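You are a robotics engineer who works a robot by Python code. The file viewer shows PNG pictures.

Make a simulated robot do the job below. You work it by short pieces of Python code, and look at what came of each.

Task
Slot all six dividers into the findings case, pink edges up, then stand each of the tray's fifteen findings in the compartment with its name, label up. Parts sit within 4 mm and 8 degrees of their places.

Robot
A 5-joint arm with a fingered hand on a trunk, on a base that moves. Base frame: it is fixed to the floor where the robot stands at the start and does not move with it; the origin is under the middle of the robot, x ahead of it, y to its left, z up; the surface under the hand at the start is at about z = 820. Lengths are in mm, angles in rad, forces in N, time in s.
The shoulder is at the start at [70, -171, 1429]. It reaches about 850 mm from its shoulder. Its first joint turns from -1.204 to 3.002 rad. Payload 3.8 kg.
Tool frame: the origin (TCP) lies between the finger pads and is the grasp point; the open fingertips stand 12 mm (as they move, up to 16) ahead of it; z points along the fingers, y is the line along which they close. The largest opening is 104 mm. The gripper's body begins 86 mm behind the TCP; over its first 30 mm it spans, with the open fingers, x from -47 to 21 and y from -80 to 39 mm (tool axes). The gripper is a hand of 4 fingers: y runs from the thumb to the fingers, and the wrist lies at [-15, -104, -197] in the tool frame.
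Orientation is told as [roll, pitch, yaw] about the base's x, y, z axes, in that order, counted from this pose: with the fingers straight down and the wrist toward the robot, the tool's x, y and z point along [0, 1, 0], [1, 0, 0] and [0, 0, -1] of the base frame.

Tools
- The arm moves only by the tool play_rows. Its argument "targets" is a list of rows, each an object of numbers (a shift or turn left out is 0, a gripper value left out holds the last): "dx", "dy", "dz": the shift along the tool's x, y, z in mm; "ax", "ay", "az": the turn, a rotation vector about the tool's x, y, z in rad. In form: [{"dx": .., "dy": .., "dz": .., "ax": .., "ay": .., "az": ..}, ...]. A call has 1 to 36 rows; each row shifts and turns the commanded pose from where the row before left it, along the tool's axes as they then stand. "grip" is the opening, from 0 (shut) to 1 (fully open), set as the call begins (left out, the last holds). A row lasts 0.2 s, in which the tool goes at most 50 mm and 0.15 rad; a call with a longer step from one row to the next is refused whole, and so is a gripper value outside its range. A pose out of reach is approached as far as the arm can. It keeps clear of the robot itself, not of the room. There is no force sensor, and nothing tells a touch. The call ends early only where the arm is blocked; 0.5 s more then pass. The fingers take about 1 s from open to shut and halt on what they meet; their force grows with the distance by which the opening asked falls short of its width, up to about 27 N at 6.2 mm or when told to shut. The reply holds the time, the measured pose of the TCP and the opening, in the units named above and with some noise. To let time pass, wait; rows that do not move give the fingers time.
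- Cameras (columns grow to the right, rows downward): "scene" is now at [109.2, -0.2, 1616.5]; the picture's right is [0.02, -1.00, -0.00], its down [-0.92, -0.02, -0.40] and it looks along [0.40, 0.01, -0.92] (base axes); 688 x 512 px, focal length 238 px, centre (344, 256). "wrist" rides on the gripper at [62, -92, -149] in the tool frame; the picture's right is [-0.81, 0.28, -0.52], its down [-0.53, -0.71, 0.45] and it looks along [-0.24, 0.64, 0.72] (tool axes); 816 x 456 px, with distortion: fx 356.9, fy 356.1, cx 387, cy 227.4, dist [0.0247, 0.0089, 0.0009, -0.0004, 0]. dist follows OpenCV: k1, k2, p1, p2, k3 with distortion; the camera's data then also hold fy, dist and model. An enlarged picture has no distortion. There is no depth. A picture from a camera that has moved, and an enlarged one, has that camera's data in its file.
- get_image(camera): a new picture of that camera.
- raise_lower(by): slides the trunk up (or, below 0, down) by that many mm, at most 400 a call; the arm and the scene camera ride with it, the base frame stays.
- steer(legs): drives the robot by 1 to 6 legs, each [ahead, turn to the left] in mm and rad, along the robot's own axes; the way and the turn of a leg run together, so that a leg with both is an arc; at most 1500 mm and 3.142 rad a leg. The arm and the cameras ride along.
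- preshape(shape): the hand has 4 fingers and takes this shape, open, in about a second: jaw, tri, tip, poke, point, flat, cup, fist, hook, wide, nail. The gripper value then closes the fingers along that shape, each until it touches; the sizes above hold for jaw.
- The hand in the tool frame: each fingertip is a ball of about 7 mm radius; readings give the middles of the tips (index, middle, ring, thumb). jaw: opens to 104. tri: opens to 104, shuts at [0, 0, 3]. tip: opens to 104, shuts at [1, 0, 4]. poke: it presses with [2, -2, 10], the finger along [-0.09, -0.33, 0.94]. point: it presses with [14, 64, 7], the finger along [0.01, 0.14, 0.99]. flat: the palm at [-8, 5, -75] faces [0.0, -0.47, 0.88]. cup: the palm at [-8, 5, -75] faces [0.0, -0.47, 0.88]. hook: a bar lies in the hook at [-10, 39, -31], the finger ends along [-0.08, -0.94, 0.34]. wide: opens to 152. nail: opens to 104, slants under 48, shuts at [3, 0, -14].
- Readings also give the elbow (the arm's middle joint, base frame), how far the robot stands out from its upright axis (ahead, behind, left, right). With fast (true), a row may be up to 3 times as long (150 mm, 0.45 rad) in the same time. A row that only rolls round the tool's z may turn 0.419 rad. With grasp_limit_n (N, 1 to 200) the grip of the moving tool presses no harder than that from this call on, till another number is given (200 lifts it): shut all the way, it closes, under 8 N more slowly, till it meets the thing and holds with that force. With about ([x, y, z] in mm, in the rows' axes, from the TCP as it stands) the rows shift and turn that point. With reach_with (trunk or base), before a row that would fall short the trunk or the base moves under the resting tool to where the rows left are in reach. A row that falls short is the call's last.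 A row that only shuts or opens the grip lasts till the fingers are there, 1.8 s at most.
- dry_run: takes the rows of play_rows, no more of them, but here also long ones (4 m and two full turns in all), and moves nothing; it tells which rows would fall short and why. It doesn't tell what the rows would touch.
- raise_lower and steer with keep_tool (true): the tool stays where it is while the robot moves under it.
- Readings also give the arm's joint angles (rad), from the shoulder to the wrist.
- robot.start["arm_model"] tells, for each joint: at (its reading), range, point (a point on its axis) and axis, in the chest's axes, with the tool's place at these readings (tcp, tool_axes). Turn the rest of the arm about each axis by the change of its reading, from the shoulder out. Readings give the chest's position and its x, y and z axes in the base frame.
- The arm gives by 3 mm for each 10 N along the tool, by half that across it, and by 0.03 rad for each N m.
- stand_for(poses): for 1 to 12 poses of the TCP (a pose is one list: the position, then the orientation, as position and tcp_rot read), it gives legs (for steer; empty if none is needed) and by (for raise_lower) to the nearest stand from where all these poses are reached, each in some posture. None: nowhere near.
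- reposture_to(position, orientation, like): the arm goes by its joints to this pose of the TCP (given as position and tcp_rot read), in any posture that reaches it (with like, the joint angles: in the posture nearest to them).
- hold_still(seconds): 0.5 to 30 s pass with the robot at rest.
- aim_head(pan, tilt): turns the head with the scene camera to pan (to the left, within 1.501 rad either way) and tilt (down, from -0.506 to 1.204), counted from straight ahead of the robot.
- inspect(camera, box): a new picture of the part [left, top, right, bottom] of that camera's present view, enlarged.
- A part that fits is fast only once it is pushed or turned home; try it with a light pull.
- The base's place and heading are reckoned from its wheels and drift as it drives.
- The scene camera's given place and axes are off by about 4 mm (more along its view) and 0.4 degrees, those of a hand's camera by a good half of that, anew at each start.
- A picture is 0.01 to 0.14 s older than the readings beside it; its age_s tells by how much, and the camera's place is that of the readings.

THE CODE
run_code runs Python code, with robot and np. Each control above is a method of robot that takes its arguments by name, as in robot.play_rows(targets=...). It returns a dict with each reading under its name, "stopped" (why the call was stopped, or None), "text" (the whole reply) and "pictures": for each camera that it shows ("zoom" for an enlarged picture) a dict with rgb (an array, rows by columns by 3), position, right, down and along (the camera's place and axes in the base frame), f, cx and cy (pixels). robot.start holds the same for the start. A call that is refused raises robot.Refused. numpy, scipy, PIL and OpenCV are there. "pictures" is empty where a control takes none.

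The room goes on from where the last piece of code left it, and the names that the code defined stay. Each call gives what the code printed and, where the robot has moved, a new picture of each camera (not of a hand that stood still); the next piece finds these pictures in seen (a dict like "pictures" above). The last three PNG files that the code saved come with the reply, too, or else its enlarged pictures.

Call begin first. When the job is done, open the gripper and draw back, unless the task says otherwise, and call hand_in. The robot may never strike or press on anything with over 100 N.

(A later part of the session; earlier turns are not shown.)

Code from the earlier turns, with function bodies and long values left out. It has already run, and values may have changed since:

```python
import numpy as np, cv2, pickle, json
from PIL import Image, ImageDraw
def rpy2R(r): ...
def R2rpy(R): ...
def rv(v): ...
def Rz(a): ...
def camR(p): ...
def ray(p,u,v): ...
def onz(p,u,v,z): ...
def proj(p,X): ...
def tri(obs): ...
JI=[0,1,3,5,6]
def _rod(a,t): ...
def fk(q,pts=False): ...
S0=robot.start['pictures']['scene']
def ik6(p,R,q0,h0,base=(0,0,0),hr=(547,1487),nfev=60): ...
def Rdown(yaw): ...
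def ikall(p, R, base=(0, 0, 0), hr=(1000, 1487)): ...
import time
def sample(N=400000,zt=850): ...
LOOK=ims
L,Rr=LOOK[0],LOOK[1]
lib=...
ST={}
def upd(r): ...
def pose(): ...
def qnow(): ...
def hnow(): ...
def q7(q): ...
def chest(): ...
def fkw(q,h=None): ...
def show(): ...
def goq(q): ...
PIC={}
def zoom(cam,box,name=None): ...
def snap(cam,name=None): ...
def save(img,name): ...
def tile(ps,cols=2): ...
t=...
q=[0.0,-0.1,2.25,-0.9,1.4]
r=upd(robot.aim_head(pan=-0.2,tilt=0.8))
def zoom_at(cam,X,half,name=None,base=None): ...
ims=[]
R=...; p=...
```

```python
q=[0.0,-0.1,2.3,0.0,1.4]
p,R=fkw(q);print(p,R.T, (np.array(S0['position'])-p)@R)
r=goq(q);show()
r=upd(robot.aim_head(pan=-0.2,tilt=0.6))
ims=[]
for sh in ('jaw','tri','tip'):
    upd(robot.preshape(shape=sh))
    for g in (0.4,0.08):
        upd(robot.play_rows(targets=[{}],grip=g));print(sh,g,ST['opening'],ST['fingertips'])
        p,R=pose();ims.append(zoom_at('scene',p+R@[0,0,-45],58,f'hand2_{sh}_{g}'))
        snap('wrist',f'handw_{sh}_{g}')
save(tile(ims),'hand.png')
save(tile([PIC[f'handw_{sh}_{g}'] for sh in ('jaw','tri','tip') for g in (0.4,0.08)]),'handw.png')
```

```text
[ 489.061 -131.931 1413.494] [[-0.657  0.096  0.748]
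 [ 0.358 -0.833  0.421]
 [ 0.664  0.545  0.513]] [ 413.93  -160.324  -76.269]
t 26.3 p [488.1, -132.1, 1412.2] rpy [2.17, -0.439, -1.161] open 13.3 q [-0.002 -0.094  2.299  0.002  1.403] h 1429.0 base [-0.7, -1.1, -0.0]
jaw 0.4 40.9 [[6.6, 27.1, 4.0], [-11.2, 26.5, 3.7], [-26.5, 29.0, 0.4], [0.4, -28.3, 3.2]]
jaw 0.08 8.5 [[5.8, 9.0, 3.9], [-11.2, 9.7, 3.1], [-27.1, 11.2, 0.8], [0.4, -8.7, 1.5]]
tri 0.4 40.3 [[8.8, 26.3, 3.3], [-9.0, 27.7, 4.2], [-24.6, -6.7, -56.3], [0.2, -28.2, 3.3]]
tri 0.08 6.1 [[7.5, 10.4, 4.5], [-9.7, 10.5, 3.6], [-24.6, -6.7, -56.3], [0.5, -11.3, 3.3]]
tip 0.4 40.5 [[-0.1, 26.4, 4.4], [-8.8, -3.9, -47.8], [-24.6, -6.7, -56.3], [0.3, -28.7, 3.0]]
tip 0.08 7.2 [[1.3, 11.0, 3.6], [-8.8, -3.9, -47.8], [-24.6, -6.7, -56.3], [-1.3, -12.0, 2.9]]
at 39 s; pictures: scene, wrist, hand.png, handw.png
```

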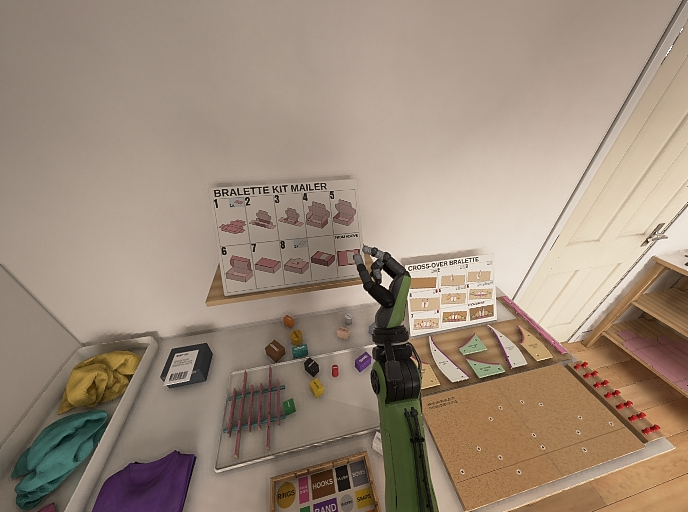

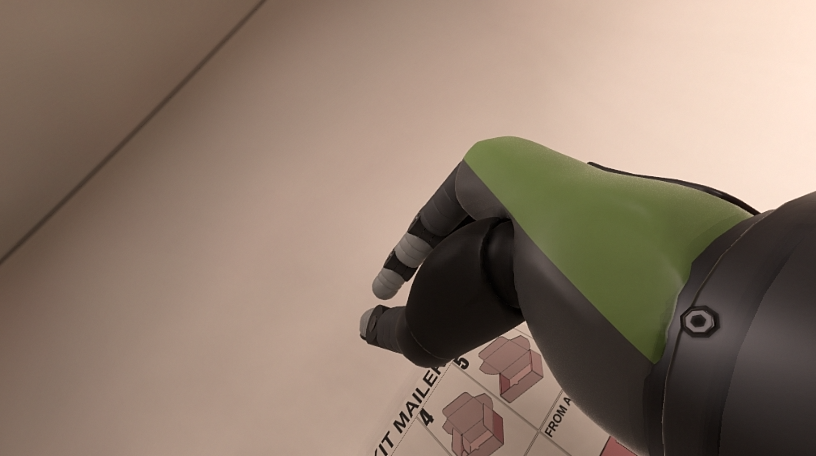

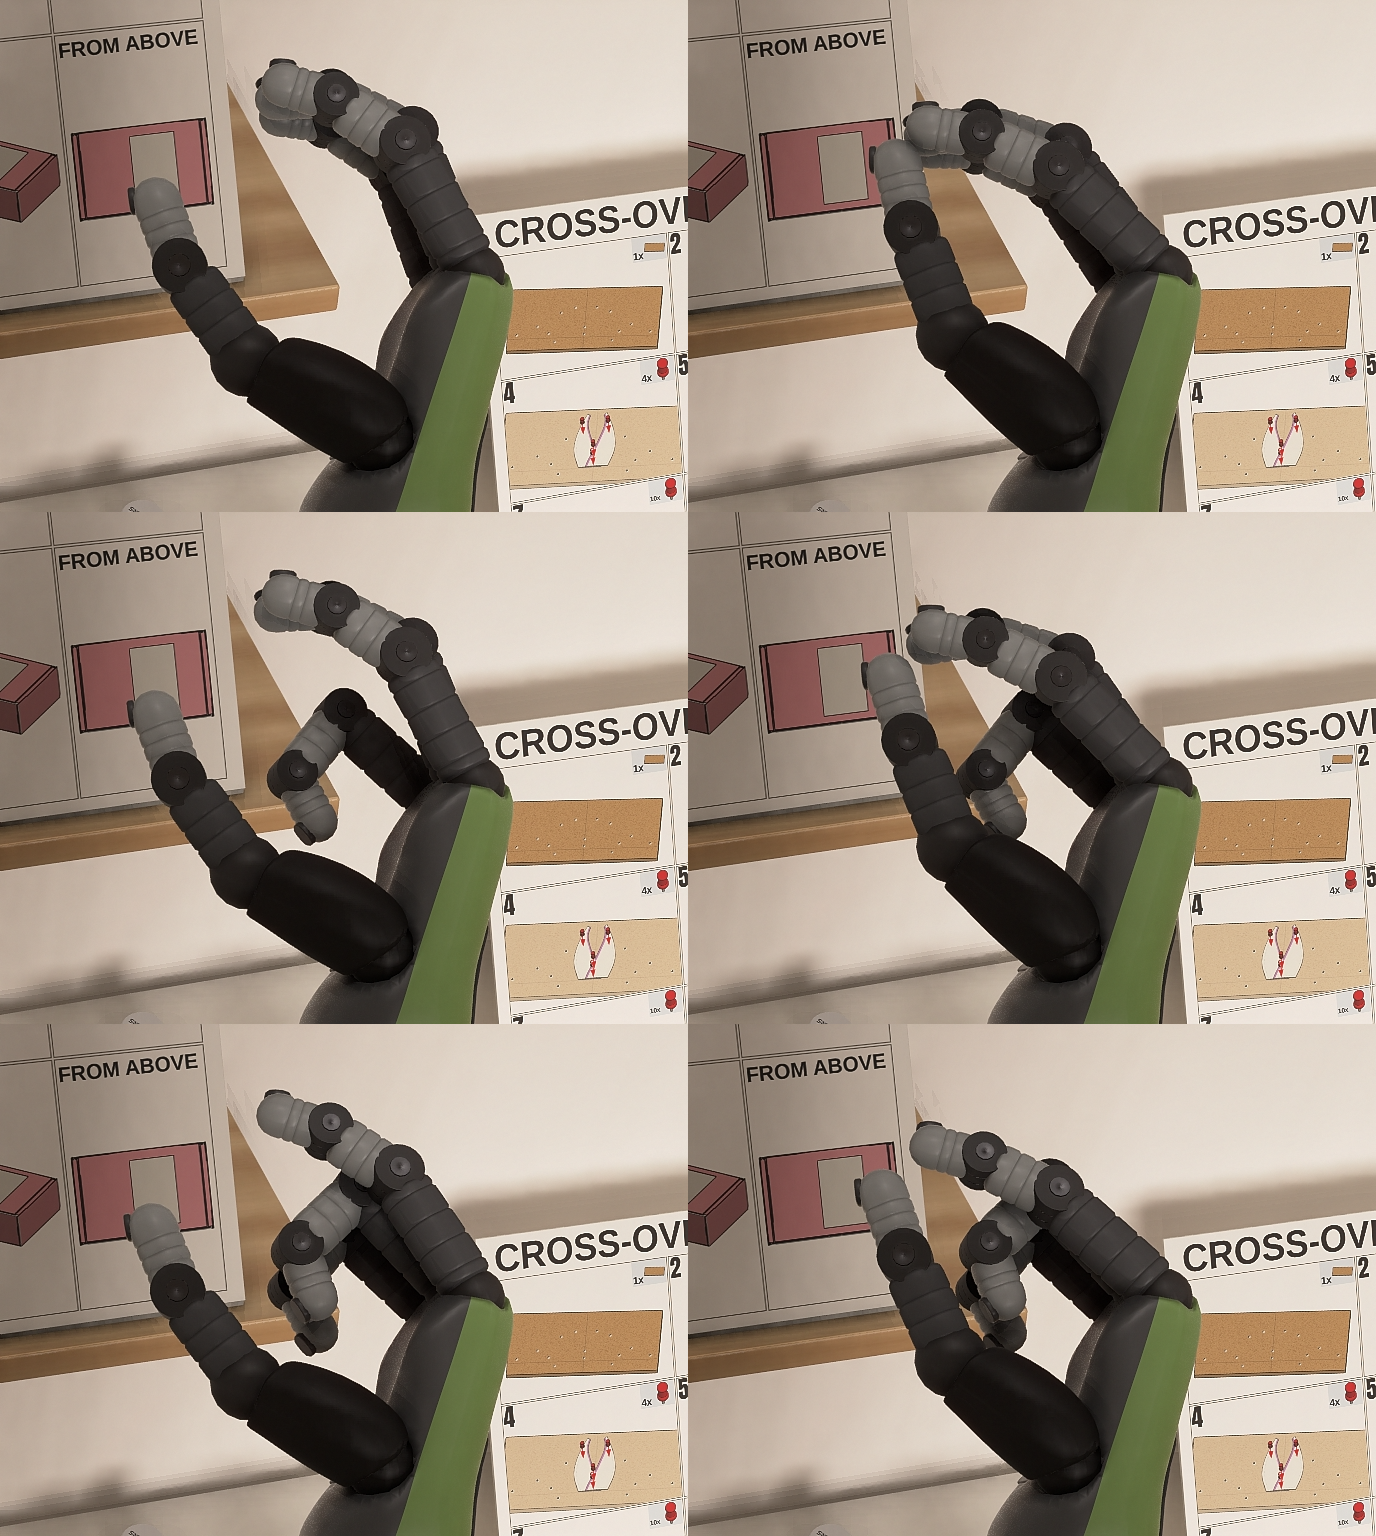

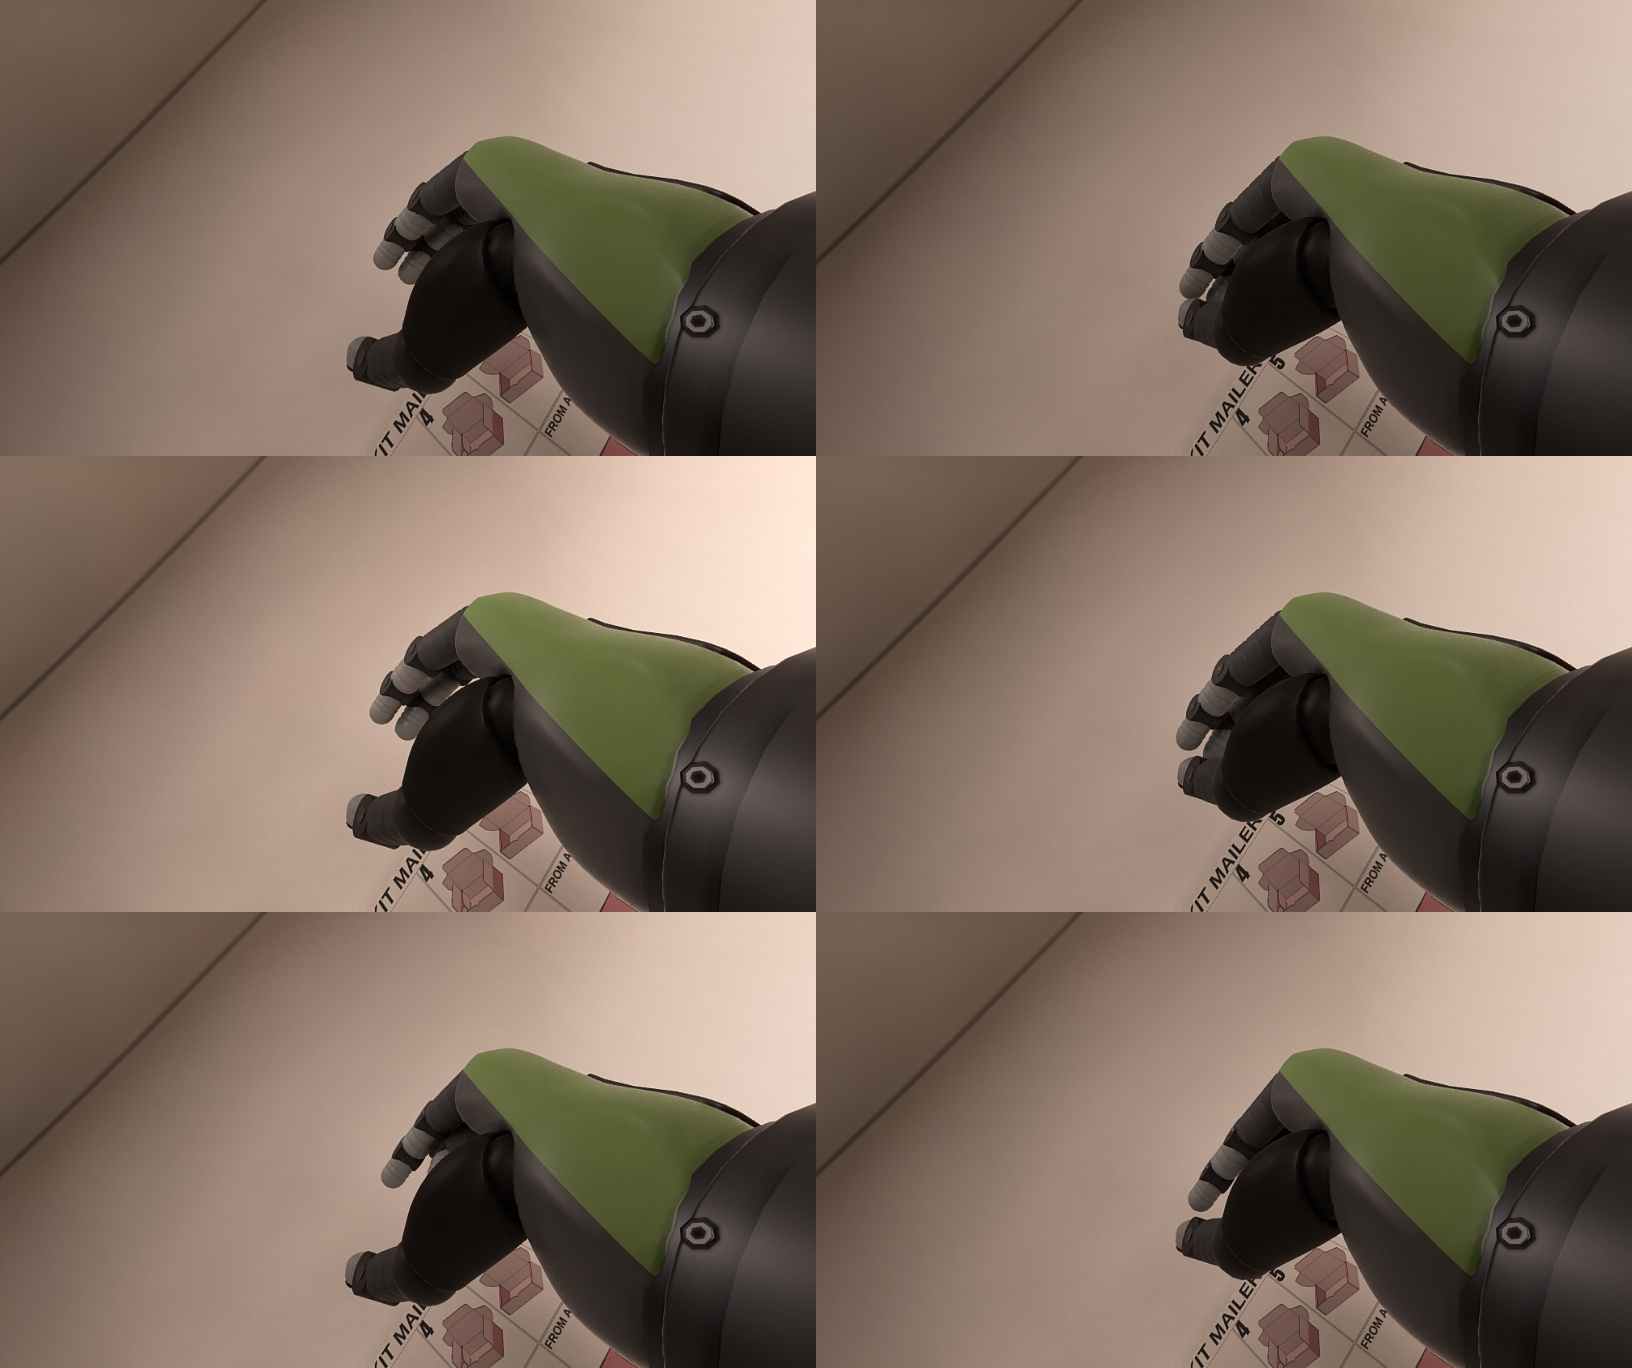

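```python
def ontool(p,u,v,x=0):
    P=np.array(p['st']['position']);R=rpy2R(p['st']['tcp_rot']);o,d=ray(p,u,v);o=R.T@(o-P);d=R.T@d
    return o+d*(x-o[0])/d[0]
p=PIC['hand2_tri_0.4']
print('tri .4 thumb',[ontool(p,u,v-512,0) for u,v in [(156,714),(178,778),(243,876),(131,712)]])
print('tri .4 index',[ontool(p,u,v-512,9) for u,v in [(284,597),(336,605),(406,651),(485,780),(283,571)]])
p=PIC['hand2_tri_0.08']
print('tri .08 thumb',[ontool(p,u-688,v-512,0) for u,v in [(889,677),(907,738),(950,848),(863,675)]])
print('tri .08 index',[ontool(p,u-688,v-512,9) for u,v in [(932,632),(985,638),(1061,677),(1170,780),(930,606)]])
for i in range(5):
    r=robot.hold_still(seconds=0.5);upd(r);show();print(r['fingertips'],r['chest position'])
    w=snap('wrist');s=snap('scene');print('   ',w['position'],w['along'],s['position'],s['along'])
print(robot.get_image(camera='wrist').keys())
```

```text
tri .4 thumb [array([  0.   , -31.741,   6.026]), array([  0.   , -40.226, -13.199]), array([  0.   , -45.839, -48.183]), array([  0.   , -37.094,  11.629])]
tri .4 index [array([ 9.   , 21.235,  5.923]), array([ 9.   , 31.585, -6.667]), array([  9.   ,  37.527, -31.613]), array([  9.   ,  27.031, -76.06 ]), array([ 9.   , 26.849, 12.236])]
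tri .08 thumb [array([  0.   , -13.291,   5.388]), array([  0.   , -22.316, -12.469]), array([  0.   , -35.75 , -45.907]), array([  0.   , -18.926,  11.242])]
tri .08 index [array([9.   , 4.184, 5.987]), array([ 9.   , 15.132, -6.256]), array([  9.   ,  24.068, -30.69 ]), array([  9.   ,  26.349, -75.451]), array([ 9.   ,  9.446, 12.459])]
t 39.9 p [488.4, -132.0, 1412.1] rpy [2.171, -0.438, -1.16] open 7.0 q [-0.002 -0.094  2.299  0.002  1.405] h 1429.0 base [-0.7, -1.1, -0.0]
[[1.3, 11.0, 3.6], [-8.8, -3.9, -47.8], [-24.6, -6.7, -56.3], [-1.8, -13.1, 2.5]] [-0.2, -1.6, 1429.0]
    [ 315.7 -131.8 1344.2] [ 0.872 -0.163  0.461] [ 137.7  -19.3 1659.5] [ 0.808 -0.164 -0.565]
t 40.4 p [488.4, -132.0, 1412.1] rpy [2.171, -0.438, -1.16] open 7.0 q [-0.002 -0.094  2.299  0.002  1.405] h 1429.0 base [-0.7, -1.1, -0.0]
[[1.3, 11.0, 3.6], [-8.8, -3.9, -47.8], [-24.6, -6.7, -56.3], [-1.8, -13.1, 2.5]] [-0.2, -1.6, 1429.0]
    [ 315.7 -131.8 1344.2] [ 0.872 -0.163  0.461] [ 137.7  -19.3 1659.5] [ 0.808 -0.164 -0.565]
t 40.9 p [488.4, -132.0, 1412.1] rpy [2.171, -0.438, -1.16] open 7.0 q [-0.002 -0.094  2.299  0.002  1.405] h 1429.0 base [-0.7, -1.1, -0.0]
[[1.3, 11.0, 3.6], [-8.8, -3.9, -47.8], [-24.6, -6.7, -56.3], [-1.8, -13.1, 2.5]] [-0.2, -1.6, 1429.0]
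    [ 315.7 -131.8 1344.2] [ 0.872 -0.163  0.461] [ 137.7  -19.3 1659.5] [ 0.808 -0.164 -0.565]
t 41.4 p [488.4, -132.0, 1412.1] rpy [2.171, -0.438, -1.16] open 7.0 q [-0.002 -0.094  2.299  0.002  1.405] h 1429.0 base [-0.7, -1.1, -0.0]
[[1.3, 11.0, 3.6], [-8.8, -3.9, -47.8], [-24.6, -6.7, -56.3], [-1.8, -13.1, 2.5]] [-0.2, -1.6, 1429.0]
    [ 315.7 -131.8 1344.2] [ 0.872 -0.163  0.461] [ 137.7  -19.3 1659.5] [ 0.808 -0.164 -0.565]
t 41.9 p [488.4, -132.0, 1412.1] rpy [2.171, -0.438, -1.16] open 7.0 q [-0.002 -0.094  2.299  0.002  1.405] h 1429.0 base [-0.7, -1.1, -0.0]
[[1.3, 11.0, 3.6], [-8.8, -3.9, -47.8], [-24.6, -6.7, -56.3], [-1.8, -13.1, 2.5]] [-0.2, -1.6, 1429.0]
    [ 315.7 -131.8 1344.2] [ 0.872 -0.163  0.461] [ 137.7  -19.3 1659.5] [ 0.808 -0.164 -0.565]
dict_keys(['stopped', 'text', 'taken', 'pictures'])
at 42 s; pictures: scene, wrist
```

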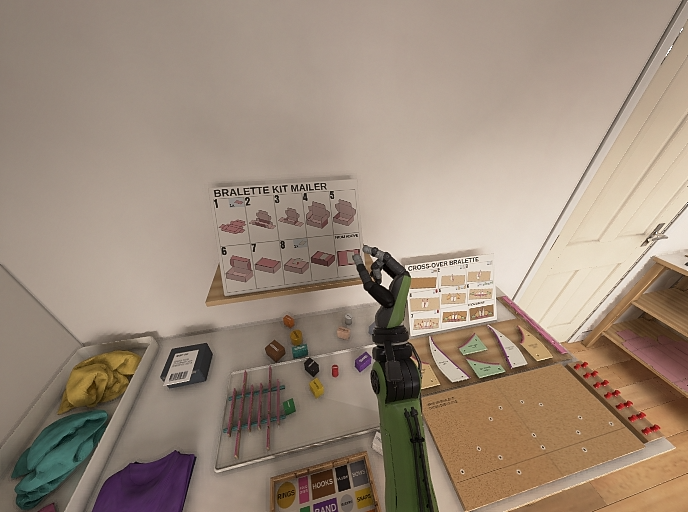

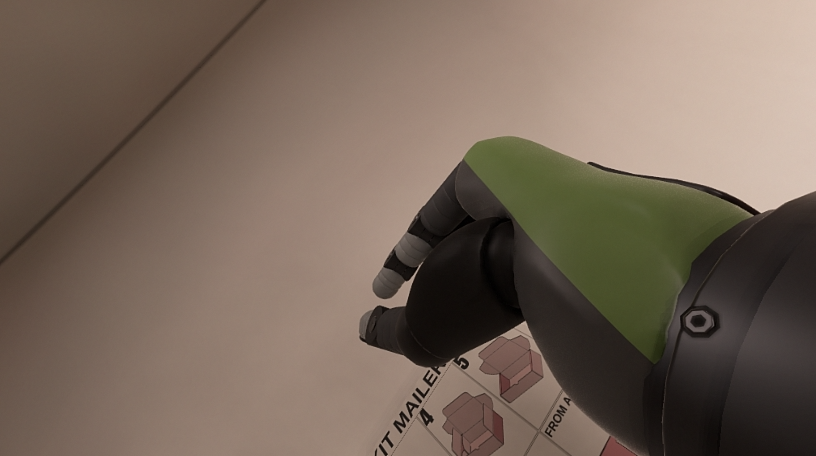

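```python
upd(robot.preshape(shape='tri'))
q=[0.1,0.6,2.3,-0.3,0]
print(fkw(q)[0]);goq(q);show()
TG=dict(case=[278,0,830],rack=[540,185,830],far=[760,80,830],right=[700,-200,830],near=[310,-220,830],cork=[330,-560,830],pat=[560,-520,830],ship=[720,420,870],mid=[580,-30,830])
def survey(tag,keys=None,half=57.3):
    b=snap('scene',tag)
    for k in (keys or TG): zoom_at('scene',TG[k],half,f'{tag}_{k}',b)
upd(robot.aim_head(pan=0,tilt=1.0));survey('A1')
upd(robot.raise_lower(by=-250));show()
upd(robot.aim_head(pan=0,tilt=0.9));survey('A2')
save(tile([PIC['A2_'+k] for k in ('case','rack','near','mid')]),'a.png')
save(PIC['A2'],'b.png')
```

```text
[ 553.449 -222.532 1375.267]
t 45.3 p [554.1, -222.9, 1375.4] rpy [-1.43, -0.966, 1.332] open 97.8 q [ 0.101  0.6    2.3   -0.304 -0.003] h 1429.0 base [-0.7, -1.1, -0.0]
t 51.4 p [554.4, -221.7, 1126.4] rpy [-1.427, -0.967, 1.331] open 97.8 q [ 0.096  0.599  2.3   -0.298 -0.003] h 1182.1 base [-0.7, -1.1, -0.0]
at 54 s; pictures: scene, wrist, a.png, b.png
```

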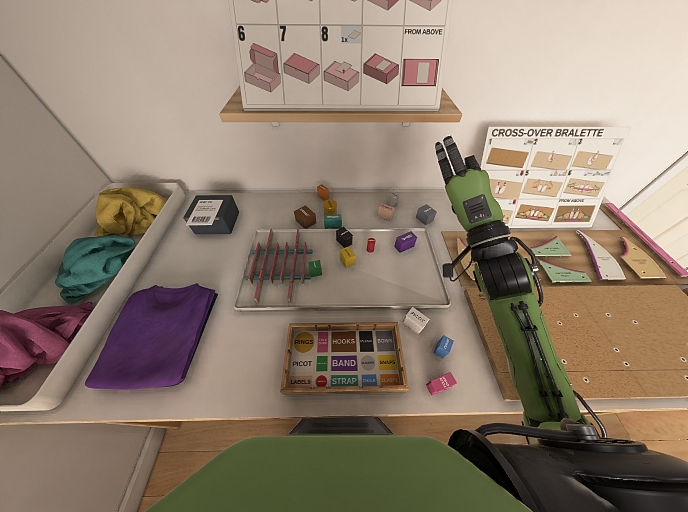

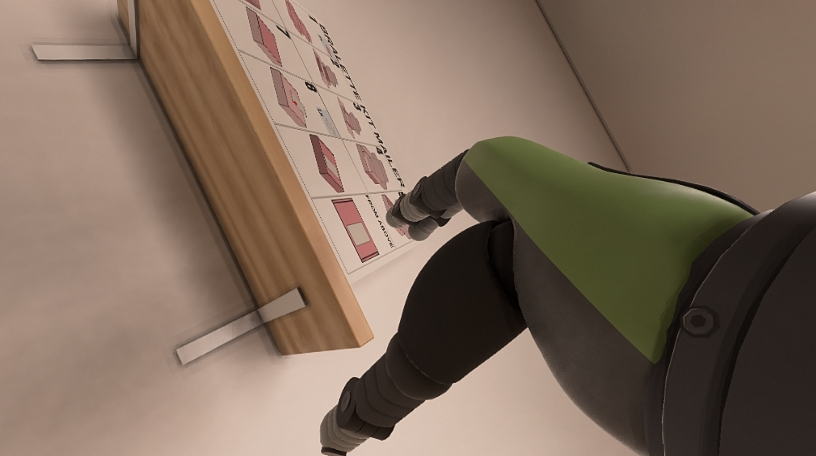

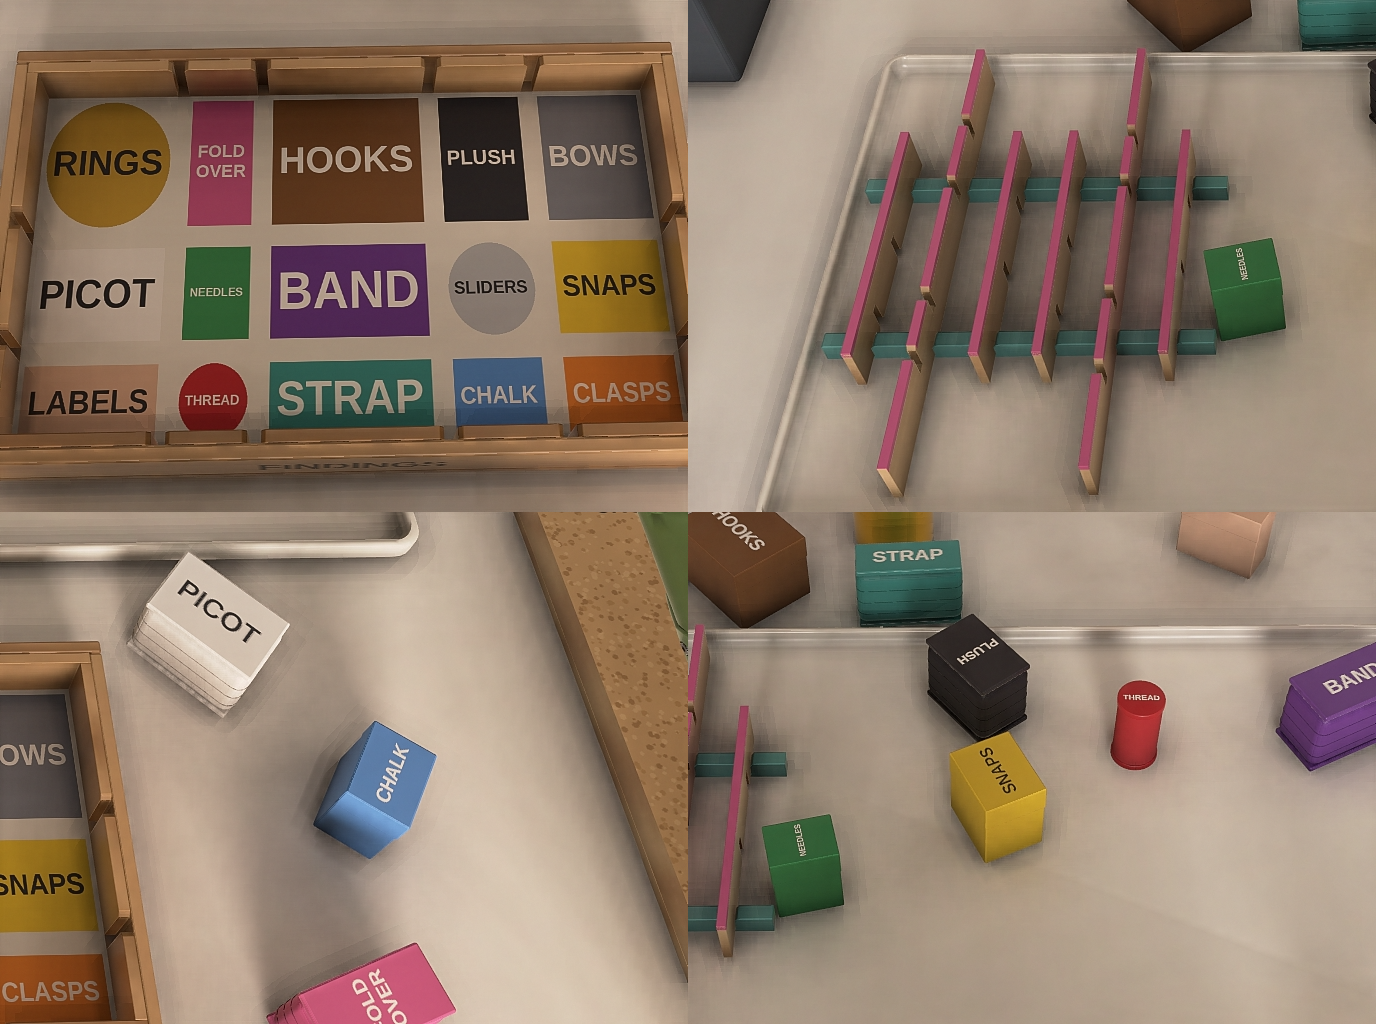

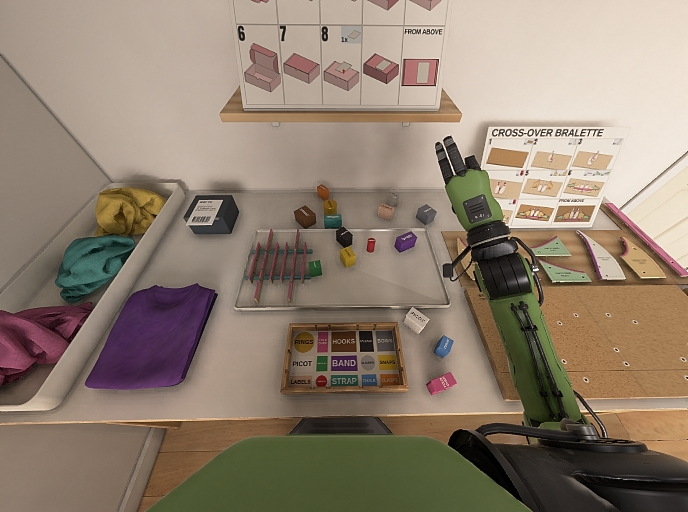

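```python
upd(robot.raise_lower(by=200));show()
A1,A2=PIC['A1'],PIC['A2']
save(tile([PIC['A1'],PIC['A1_case'],PIC['A1_rack'],PIC['A1_far']]),'a.png')
```

```text
t 58.6 p [555.0, -223.0, 1324.6] rpy [-1.427, -0.966, 1.328] open 97.8 q [ 0.103  0.602  2.302 -0.307  0.002] h 1377.0 base [-0.7, -1.1, -0.0]
at 59 s; pictures: scene, wrist, a.png
```

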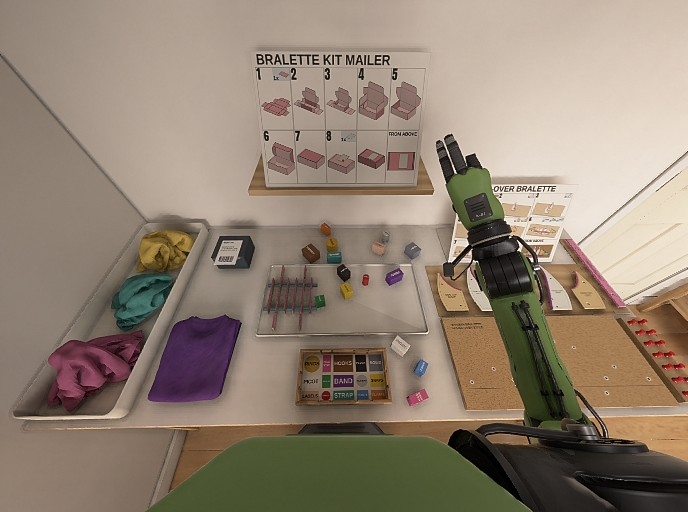

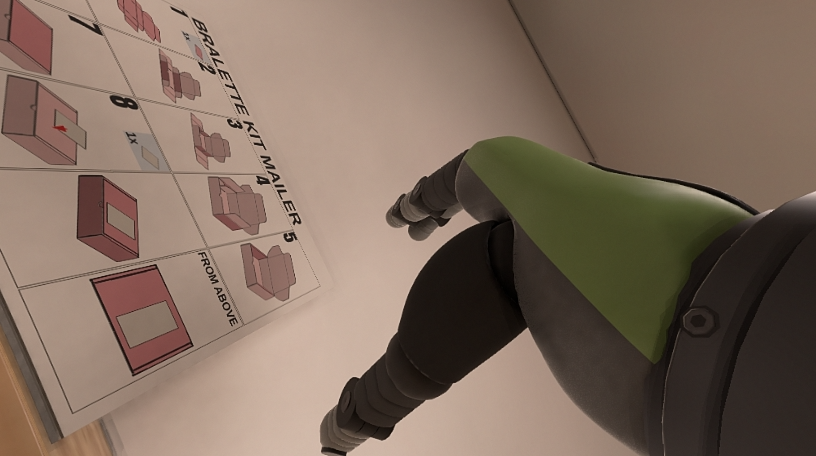

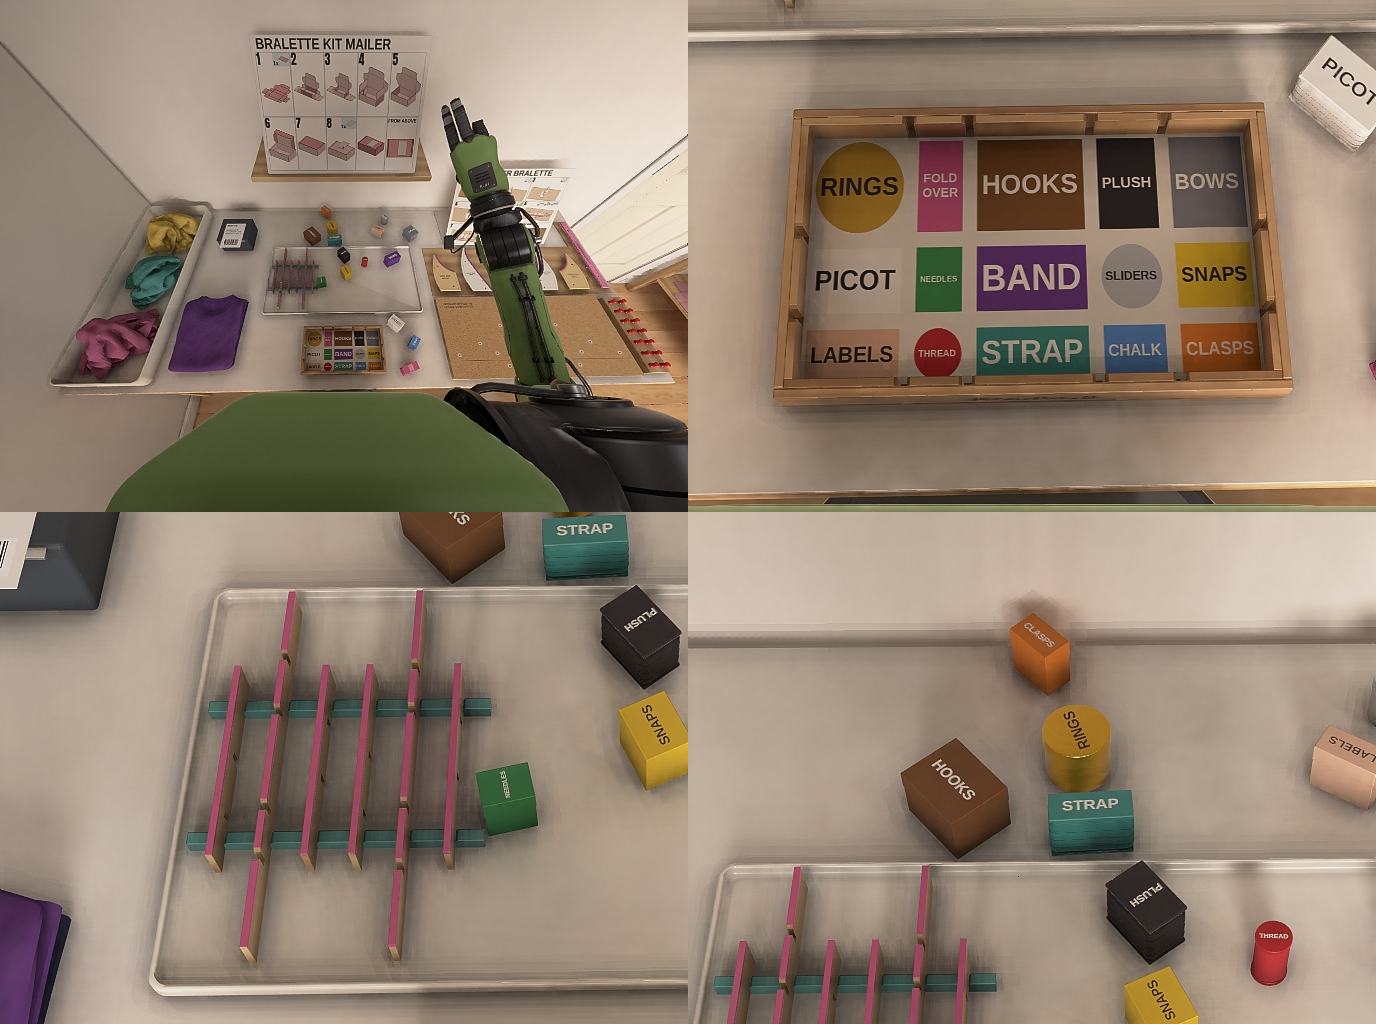

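```python
print('shelf L',tri([(A1,252,177),(A2,221,114)]),'R',tri([(A1,431,176),(A2,461,115)]))
print('shelf bottom',tri([(A1,253,182),(A2,222,123)]))
print('poster TL',tri([(PIC['s0'],472,115),(A2,487,126)]),'TR',tri([(PIC['s0'],593,115),(A2,629,127)]))
print('poster BL',onz(PIC['s0'],448,201,825),onz(PIC['s0'],551,202,825))
print('bin',tri([(A1,50,383),(PIC['s0'],66,332)]),tri([(A1,147,384),(A2,48,408)]),tri([(A1,212,206),(A2,183,184)]))
print('ship',tri([(A1,254,220),(A2,232,195)]))
print('table edge',onz(A2,200,421,820),onz(A2,500,413,820),onz(A2,0,425,820))
print('base front?',ray(A2,305,418),ray(A2,380,418))
c1,c2=PIC['A1_case'],PIC['A2_case']
print('case TL top',tri([(c1,795-688,111),(c2,18,51)]),'TR',tri([(c1,1264-688,102),(c2,671,42)]))
print('floor hooks',tri([(c1,978-688,141),(c2,273,101)]),tri([(c1,1084-688,229),(c2,423,222)]),tri([(c1,977-688,310),(c2,270,338)]))
r1,r2=PIC['A1_rack'],PIC['A2_rack']
for n,a,b in [('S1 near',(210,854),(846,353)),('S1 far',(238,666),(905,132)),('L1 near',(245,946),(883,468)),('L1 far',(292,592),(981,50)),('L2 near',(394,944),(1085,467)),('L2 far',(420,591),(1142,49)),('S4 near',(448,851),(1164,351)),('S4 far',(458,663),(1186,130))]:
    print(n,tri([(r1,a[0],a[1]-512),(r2,b[0]-688,b[1])]))
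```

```text
shelf L (array([ 682.942,  262.449, 1174.127]), [0.23908267721149062, 0.23908267721150048]) R (array([ 693.801, -257.419, 1168.018]), [1.3533691709238742, 1.3533691709236537])
shelf bottom (array([ 682.36 ,  266.202, 1156.303]), [0.8039818800112755, 0.8039818800113359])
poster TL (array([ 857.2  , -424.562, 1074.199]), [3.477973733671438, 3.477973733671544]) TR (array([ 852.753, -830.708, 1074.768]), [2.1884354941494615, 2.188435494149346])
poster BL [ 692.407 -419.176  825.   ] [ 687.593 -831.313  825.   ]
bin (array([171.857, 685.421, 999.955]), [1.6473608082394364, 1.6473608082394775]) (array([182.735, 572.842, 841.063]), [0.8112732838927399, 0.8112732838927396]) (array([858.92 , 571.275, 877.749]), [3.1128047787251467, 3.1128047787249873])
ship (array([753.19 , 356.098, 908.995]), [0.6884447995403965, 0.6884447995405502])
table edge [162.291 280.6   820.   ] [ 175.064 -312.385  820.   ] [156.125 666.784 820.   ]
base front? (array([ 126.3,   -1.6, 1386.8]), array([ 0.071,  0.134, -0.988])) (array([ 126.3,   -1.6, 1386.8]), array([ 0.071, -0.124, -0.99 ]))
case TL top (array([350.152, 128.728, 846.685]), [0.6296133976394139, 0.629613397639308]) TR (array([ 352.645, -127.056,  851.254]), [1.0613468367548833, 1.0613468367549086])
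floor hooks (array([342.523,  29.724, 814.308]), [0.6982202042198898, 0.6982202042199168]) (array([294.063, -29.205, 817.972]), [1.1553544701768095, 1.1553544701768255]) (array([257.281,  28.972, 796.654]), [0.8085252793613552, 0.8085252793613752])
S1 near (array([474.708, 254.36 , 845.224]), [0.19523786488527084, 0.19523786488544748])
S1 far (array([605.066, 256.741, 846.967]), [0.6328166964401609, 0.6328166964402759])
L1 near (array([418.957, 226.012, 841.729]), [0.26978188280345355, 0.26978188280338455])
L1 far (array([662.714, 229.483, 847.122]), [0.7944546508759086, 0.7944546508758717])
L2 near (array([421.679, 141.255, 837.502]), [0.30391882088556627, 0.30391882088548217])
L2 far (array([663.077, 144.481, 847.531]), [0.8440996539037596, 0.8440996539036658])
S4 near (array([479.107, 113.64 , 839.769]), [0.6289892207210313, 0.6289892207211306])
S4 far (array([608.568, 116.011, 844.586]), [0.6675035157678518, 0.6675035157679212])
at 59 s; pictures: none, as the robot has not moved
```

```python
lib = r'''
# boxes: lo, hi (world)
ENV=dict(table=([150,-1030,700],[930,840,826]),wall=([900,-1500,0],[1200,1000,2500]),lwall=([-2000,810,0],[1200,1200,2500]),
 shelf=([675,-270,1150],[920,275,1480]),br1=([740,150,1030],[920,200,1160]),br2=([740,-200,1030],[920,-150,1160]),
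 poster1=([680,-840,820],[920,-410,900]),poster2=([730,-840,820],[920,-410,990]),poster3=([785,-840,820],[920,-410,1085]),
 bin=([160,560,820],[900,810,960]),ship=([660,345,820],[780,480,920]),cloth=([200,280,820],[490,540,860]),cork=([170,-1020,820],[680,-310,865]),
 rear=([-2200,-2000,0],[-1180,1000,900]))
CAMT=np.array([62,-92,-149.])
HANDS=[([-12,-5,-60],42),([-14,-25,-95],42),([-15,-50,-125],45),([-15,-75,-158],45),(CAMT,24),([35,-98,-165],22),([-10,30,-35],28),([0,-42,-40],20)]
def spheres(q,h,base=(0,0,0)):
    p,R,P,A=fk(q,True);C=[];r=[]
    for t in np.linspace(0,1,6): C.append(P[1]*(1-t)+P[2]*t);r.append(68-8*t)
    for t in np.linspace(0.15,1,6): C.append(P[2]*(1-t)+P[3]*t);r.append(55)
    for c,rr in HANDS: C.append(p+R@np.array(c,float));r.append(rr)
    C=np.array(C)+[0,0,h];C=C@Rz(base[2]).T+[base[0],base[1],0]
    return C,np.array(r,float)
def boxdist(C,lo,hi):
    d=np.maximum(np.array(lo)-C,C-np.array(hi));return np.linalg.norm(np.maximum(d,0),axis=1)+np.minimum(d.max(1),0)
def clear(q,h,base=(0,0,0),env=None,tip=True,who=False):
    C,r=spheres(q,h,base)
    if tip:
        p,R=fk(q);T=np.array([p+R@np.array(c,float) for c in ([0,45,0],[0,-45,0],[0,0,0],[-25,30,0])])+[0,0,h];T=T@Rz(base[2]).T+[base[0],base[1],0]
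        C=np.vstack([C,T]);r=np.r_[r,[15]*4]
    best=(1e9,None)
    for k,(lo,hi) in (env or ENV).items():
        d=boxdist(C,lo,hi)-r;i=int(d.argmin())
        if d[i]<best[0]:best=(float(d[i]),k,i)
    return best if who else best[0]
ENVT=dict(ENV,things=([190,-300,820],[900,300,875]))
def pathclear(qa,qb,ha,hb,base,env=None,n=12):
    return min(clear(qa+(qb-qa)*t,ha+(hb-ha)*t,base,env or ENVT) for t in np.linspace(0,1,n))
def selfclear(q):
    C,r=spheres(q,0);return float((boxdist(C[5:],[-280,-115,-1400],[135,115,300])-r[5:]).min())
_w=robot.start['pictures']['wrist'];_R=rpy2R(robot.start['tcp_rot'])
CAMRT=_R.T@camR(_w)
'''
open('/workdir/lib4.py','w').write(lib); exec(lib)
def wview(q,h,base):
    p,R=fk(q);Rb=Rz(base[2]);p=Rb@(p+[0,0,h])+[base[0],base[1],0];R=Rb@R
    M=R@CAMRT
    return dict(position=p+R@CAMT,right=M[:,0],down=M[:,1],along=M[:,2],f=356.9,cx=387,cy=227.4)
def sample_views(X,h,base,n=6000,seed=0,dmax=420):
    rng=np.random.default_rng(seed);out=[]
    for i in range(n):
        q=np.array([rng.uniform(-0.8,1.0),rng.uniform(-0.3,1.1),rng.uniform(1.0,2.45),rng.uniform(-1.9,0),rng.uniform(-2.6,2.6)])
        v=wview(q,h,base);d=np.array(X)-v['position']
        if d@v['along']<120 or np.linalg.norm(d)>dmax or d[2]/np.linalg.norm(d)>-0.6: continue
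        u,w=proj(v,X)[0]
        if not(110<u<300 and 90<w<360): continue
        if clear(q,h,base,ENVT)<45 or selfclear(q)<25: continue
        out.append(q)
    return np.array(out)
V=sample_views([278,-10,825],hnow(),(0,0,0),20000);print(len(V));print(V[:40])
```

```text
0
[]
at 59 s; pictures: none, as the robot has not moved
```

```python
r=upd(robot.steer(legs=[[-600,0]]));show();print(ST['stands out'])
upd(robot.raise_lower(by=-350));show()
upd(robot.aim_head(pan=0,tilt=0.6));snap('scene','under')
save(PIC['under'],'a.png')
```

```text
t 63.9 p [-60.3, -220.2, 1325.9] rpy [-1.43, -0.967, 1.333] open 97.8 q [ 0.103  0.602  2.304 -0.309  0.003] h 1377.1 base [-613.1, 0.3, 0.007]
[572.0, 272.0, 309.0, 437.0]
t 68.5 p [-56.3, -220.1, 977.4] rpy [-1.432, -0.966, 1.334] open 97.8 q [ 0.103  0.602  2.302 -0.305  0.002] h 1029.3 base [-609.2, -0.5, 0.0]
at 70 s; pictures: scene, wrist, a.png
```

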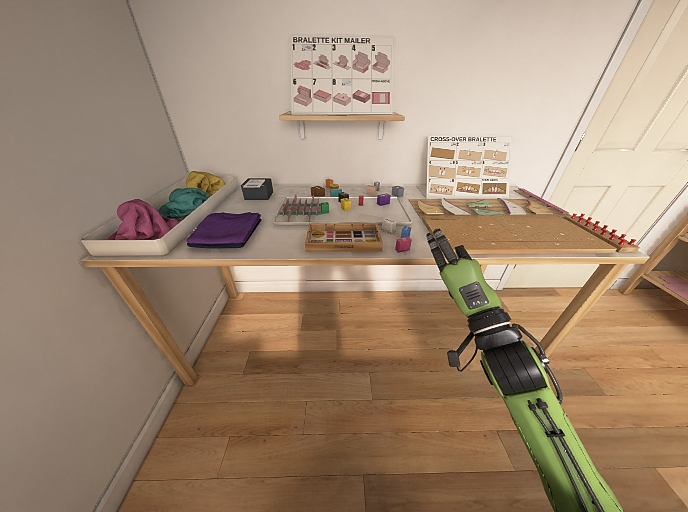

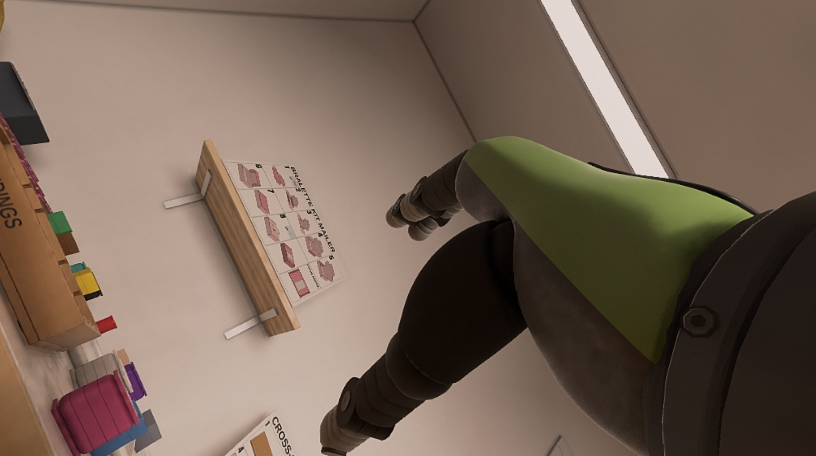

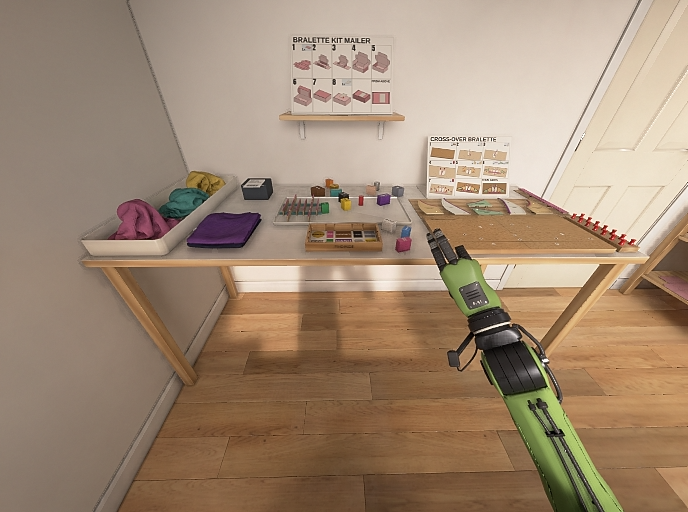

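```python
print(ST['chest position'],ST['chest axes'])
survey('B1',['case','rack','far','right','near'])
save(tile([PIC['B1_'+k] for k in ('case','rack','right','near')]),'a.png')
upd(robot.raise_lower(by=400));show()
B=ST['robot x, y, heading']
# view own base
best=None
rng=np.random.default_rng(1)
for i in range(4000):
    q=np.array([rng.uniform(-0.3,1.0),rng.uniform(0.3,1.1),rng.uniform(0.3,2.0),rng.uniform(-2,0),rng.uniform(-2.9,2.9)])
    v=wview(q,hnow(),B);X=np.array([B[0]-50,B[1],450]);d=X-v['position']
    if d@v['along']<100: continue
    u,w=proj(v,X)[0];c=np.hypot(u-200,w-228)
    if v['position'][1]>-450 or clear(q,hnow(),B,ENVT)<100 or selfclear(q)<80: continue
    if best is None or c<best[0]:best=(c,q,v['position'])
print(best,pathclear(qnow(),best[1],hnow(),hnow(),B))
```

```text
[-610.3, 0.5, 1029.4] [[1.0, 0.0011, 0.0], [-0.0011, 1.0, 0.0002], [0.0, -0.0002, 1.0]]
t 78.8 p [-57.4, -219.7, 1374.4] rpy [-1.429, -0.969, 1.329] open 97.8 q [ 0.106  0.606  2.307 -0.314  0.007] h 1425.7 base [-609.2, -0.5, 0.0]
(np.float64(187.01936706250183), array([ 0.969,  0.714,  0.315, -1.81 , -0.259]), array([-114.832, -499.475, 1183.784])) 267.79923172992744
at 79 s; pictures: scene, wrist, a.png
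```

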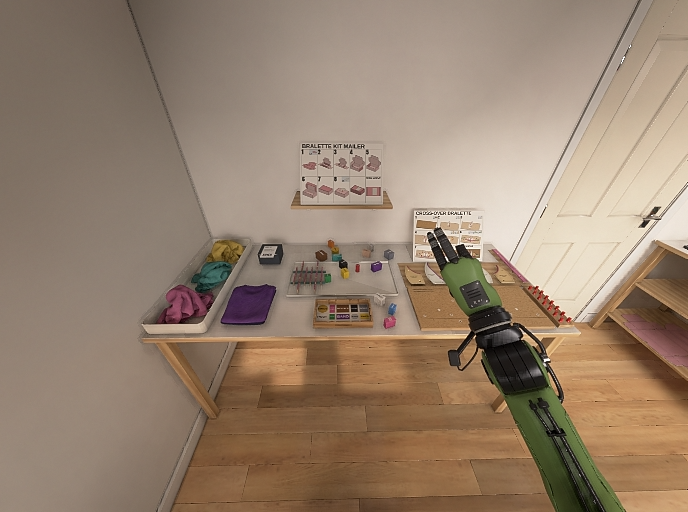

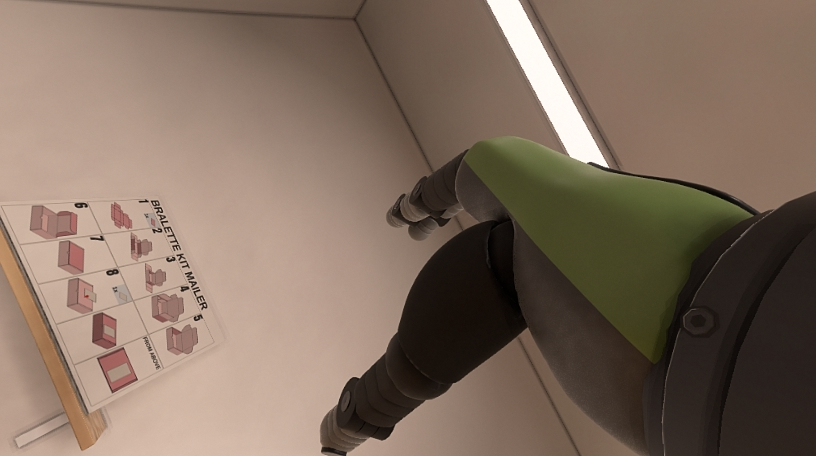

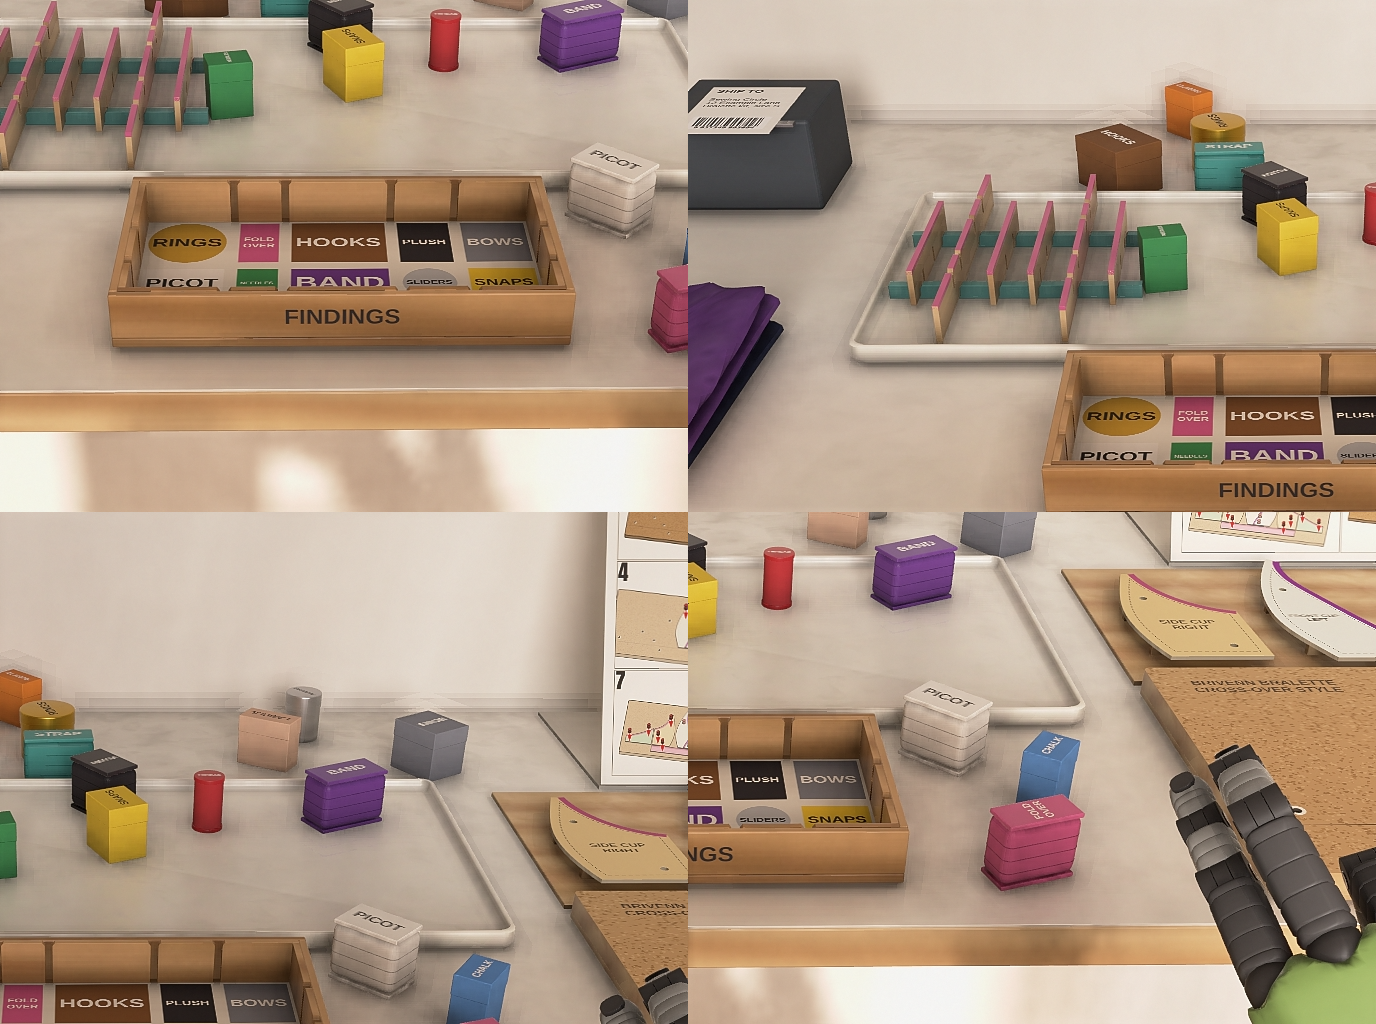

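```python
best=None
for i in range(6000):
    q=np.array([rng.uniform(-0.3,1.0),rng.uniform(0.3,1.2),rng.uniform(0.05,1.0),rng.uniform(-2,2),rng.uniform(-2.9,2.9)])
    v=wview(q,hnow(),B);X=np.array([B[0]-50,B[1],550]);d=X-v['position']
    if d@v['along']<100: continue
    u,w=proj(v,X)[0];c=np.hypot(u-220,w-228)
    if v['position'][1]>-550 or clear(q,hnow(),B,ENVT)<100 or selfclear(q)<80: continue
    if best is None or c<best[0]:best=(c,q,v['position'])
print(best,pathclear(qnow(),best[1],hnow(),hnow(),B))
if pathclear(qnow(),best[1],hnow(),hnow(),B)>80:
    goq(best[1]);show();print(ST['stands out']);snap('wrist','self1')
```

```text
(np.float64(204.00712428828777), array([ 0.849,  0.678,  0.052, -1.821,  1.329]), array([-151.05 , -570.414, 1025.663])) 231.801145181685
t 86.0 p [-313.4, -505.9, 955.3] rpy [-0.84, 0.186, -2.425] open 97.8 q [ 0.85   0.675  0.047 -1.817  1.335] h 1426.7 base [-609.2, -0.5, 0.0]
[506.0, 272.0, 309.0, 616.0]
at 86 s; pictures: scene, wrist
```

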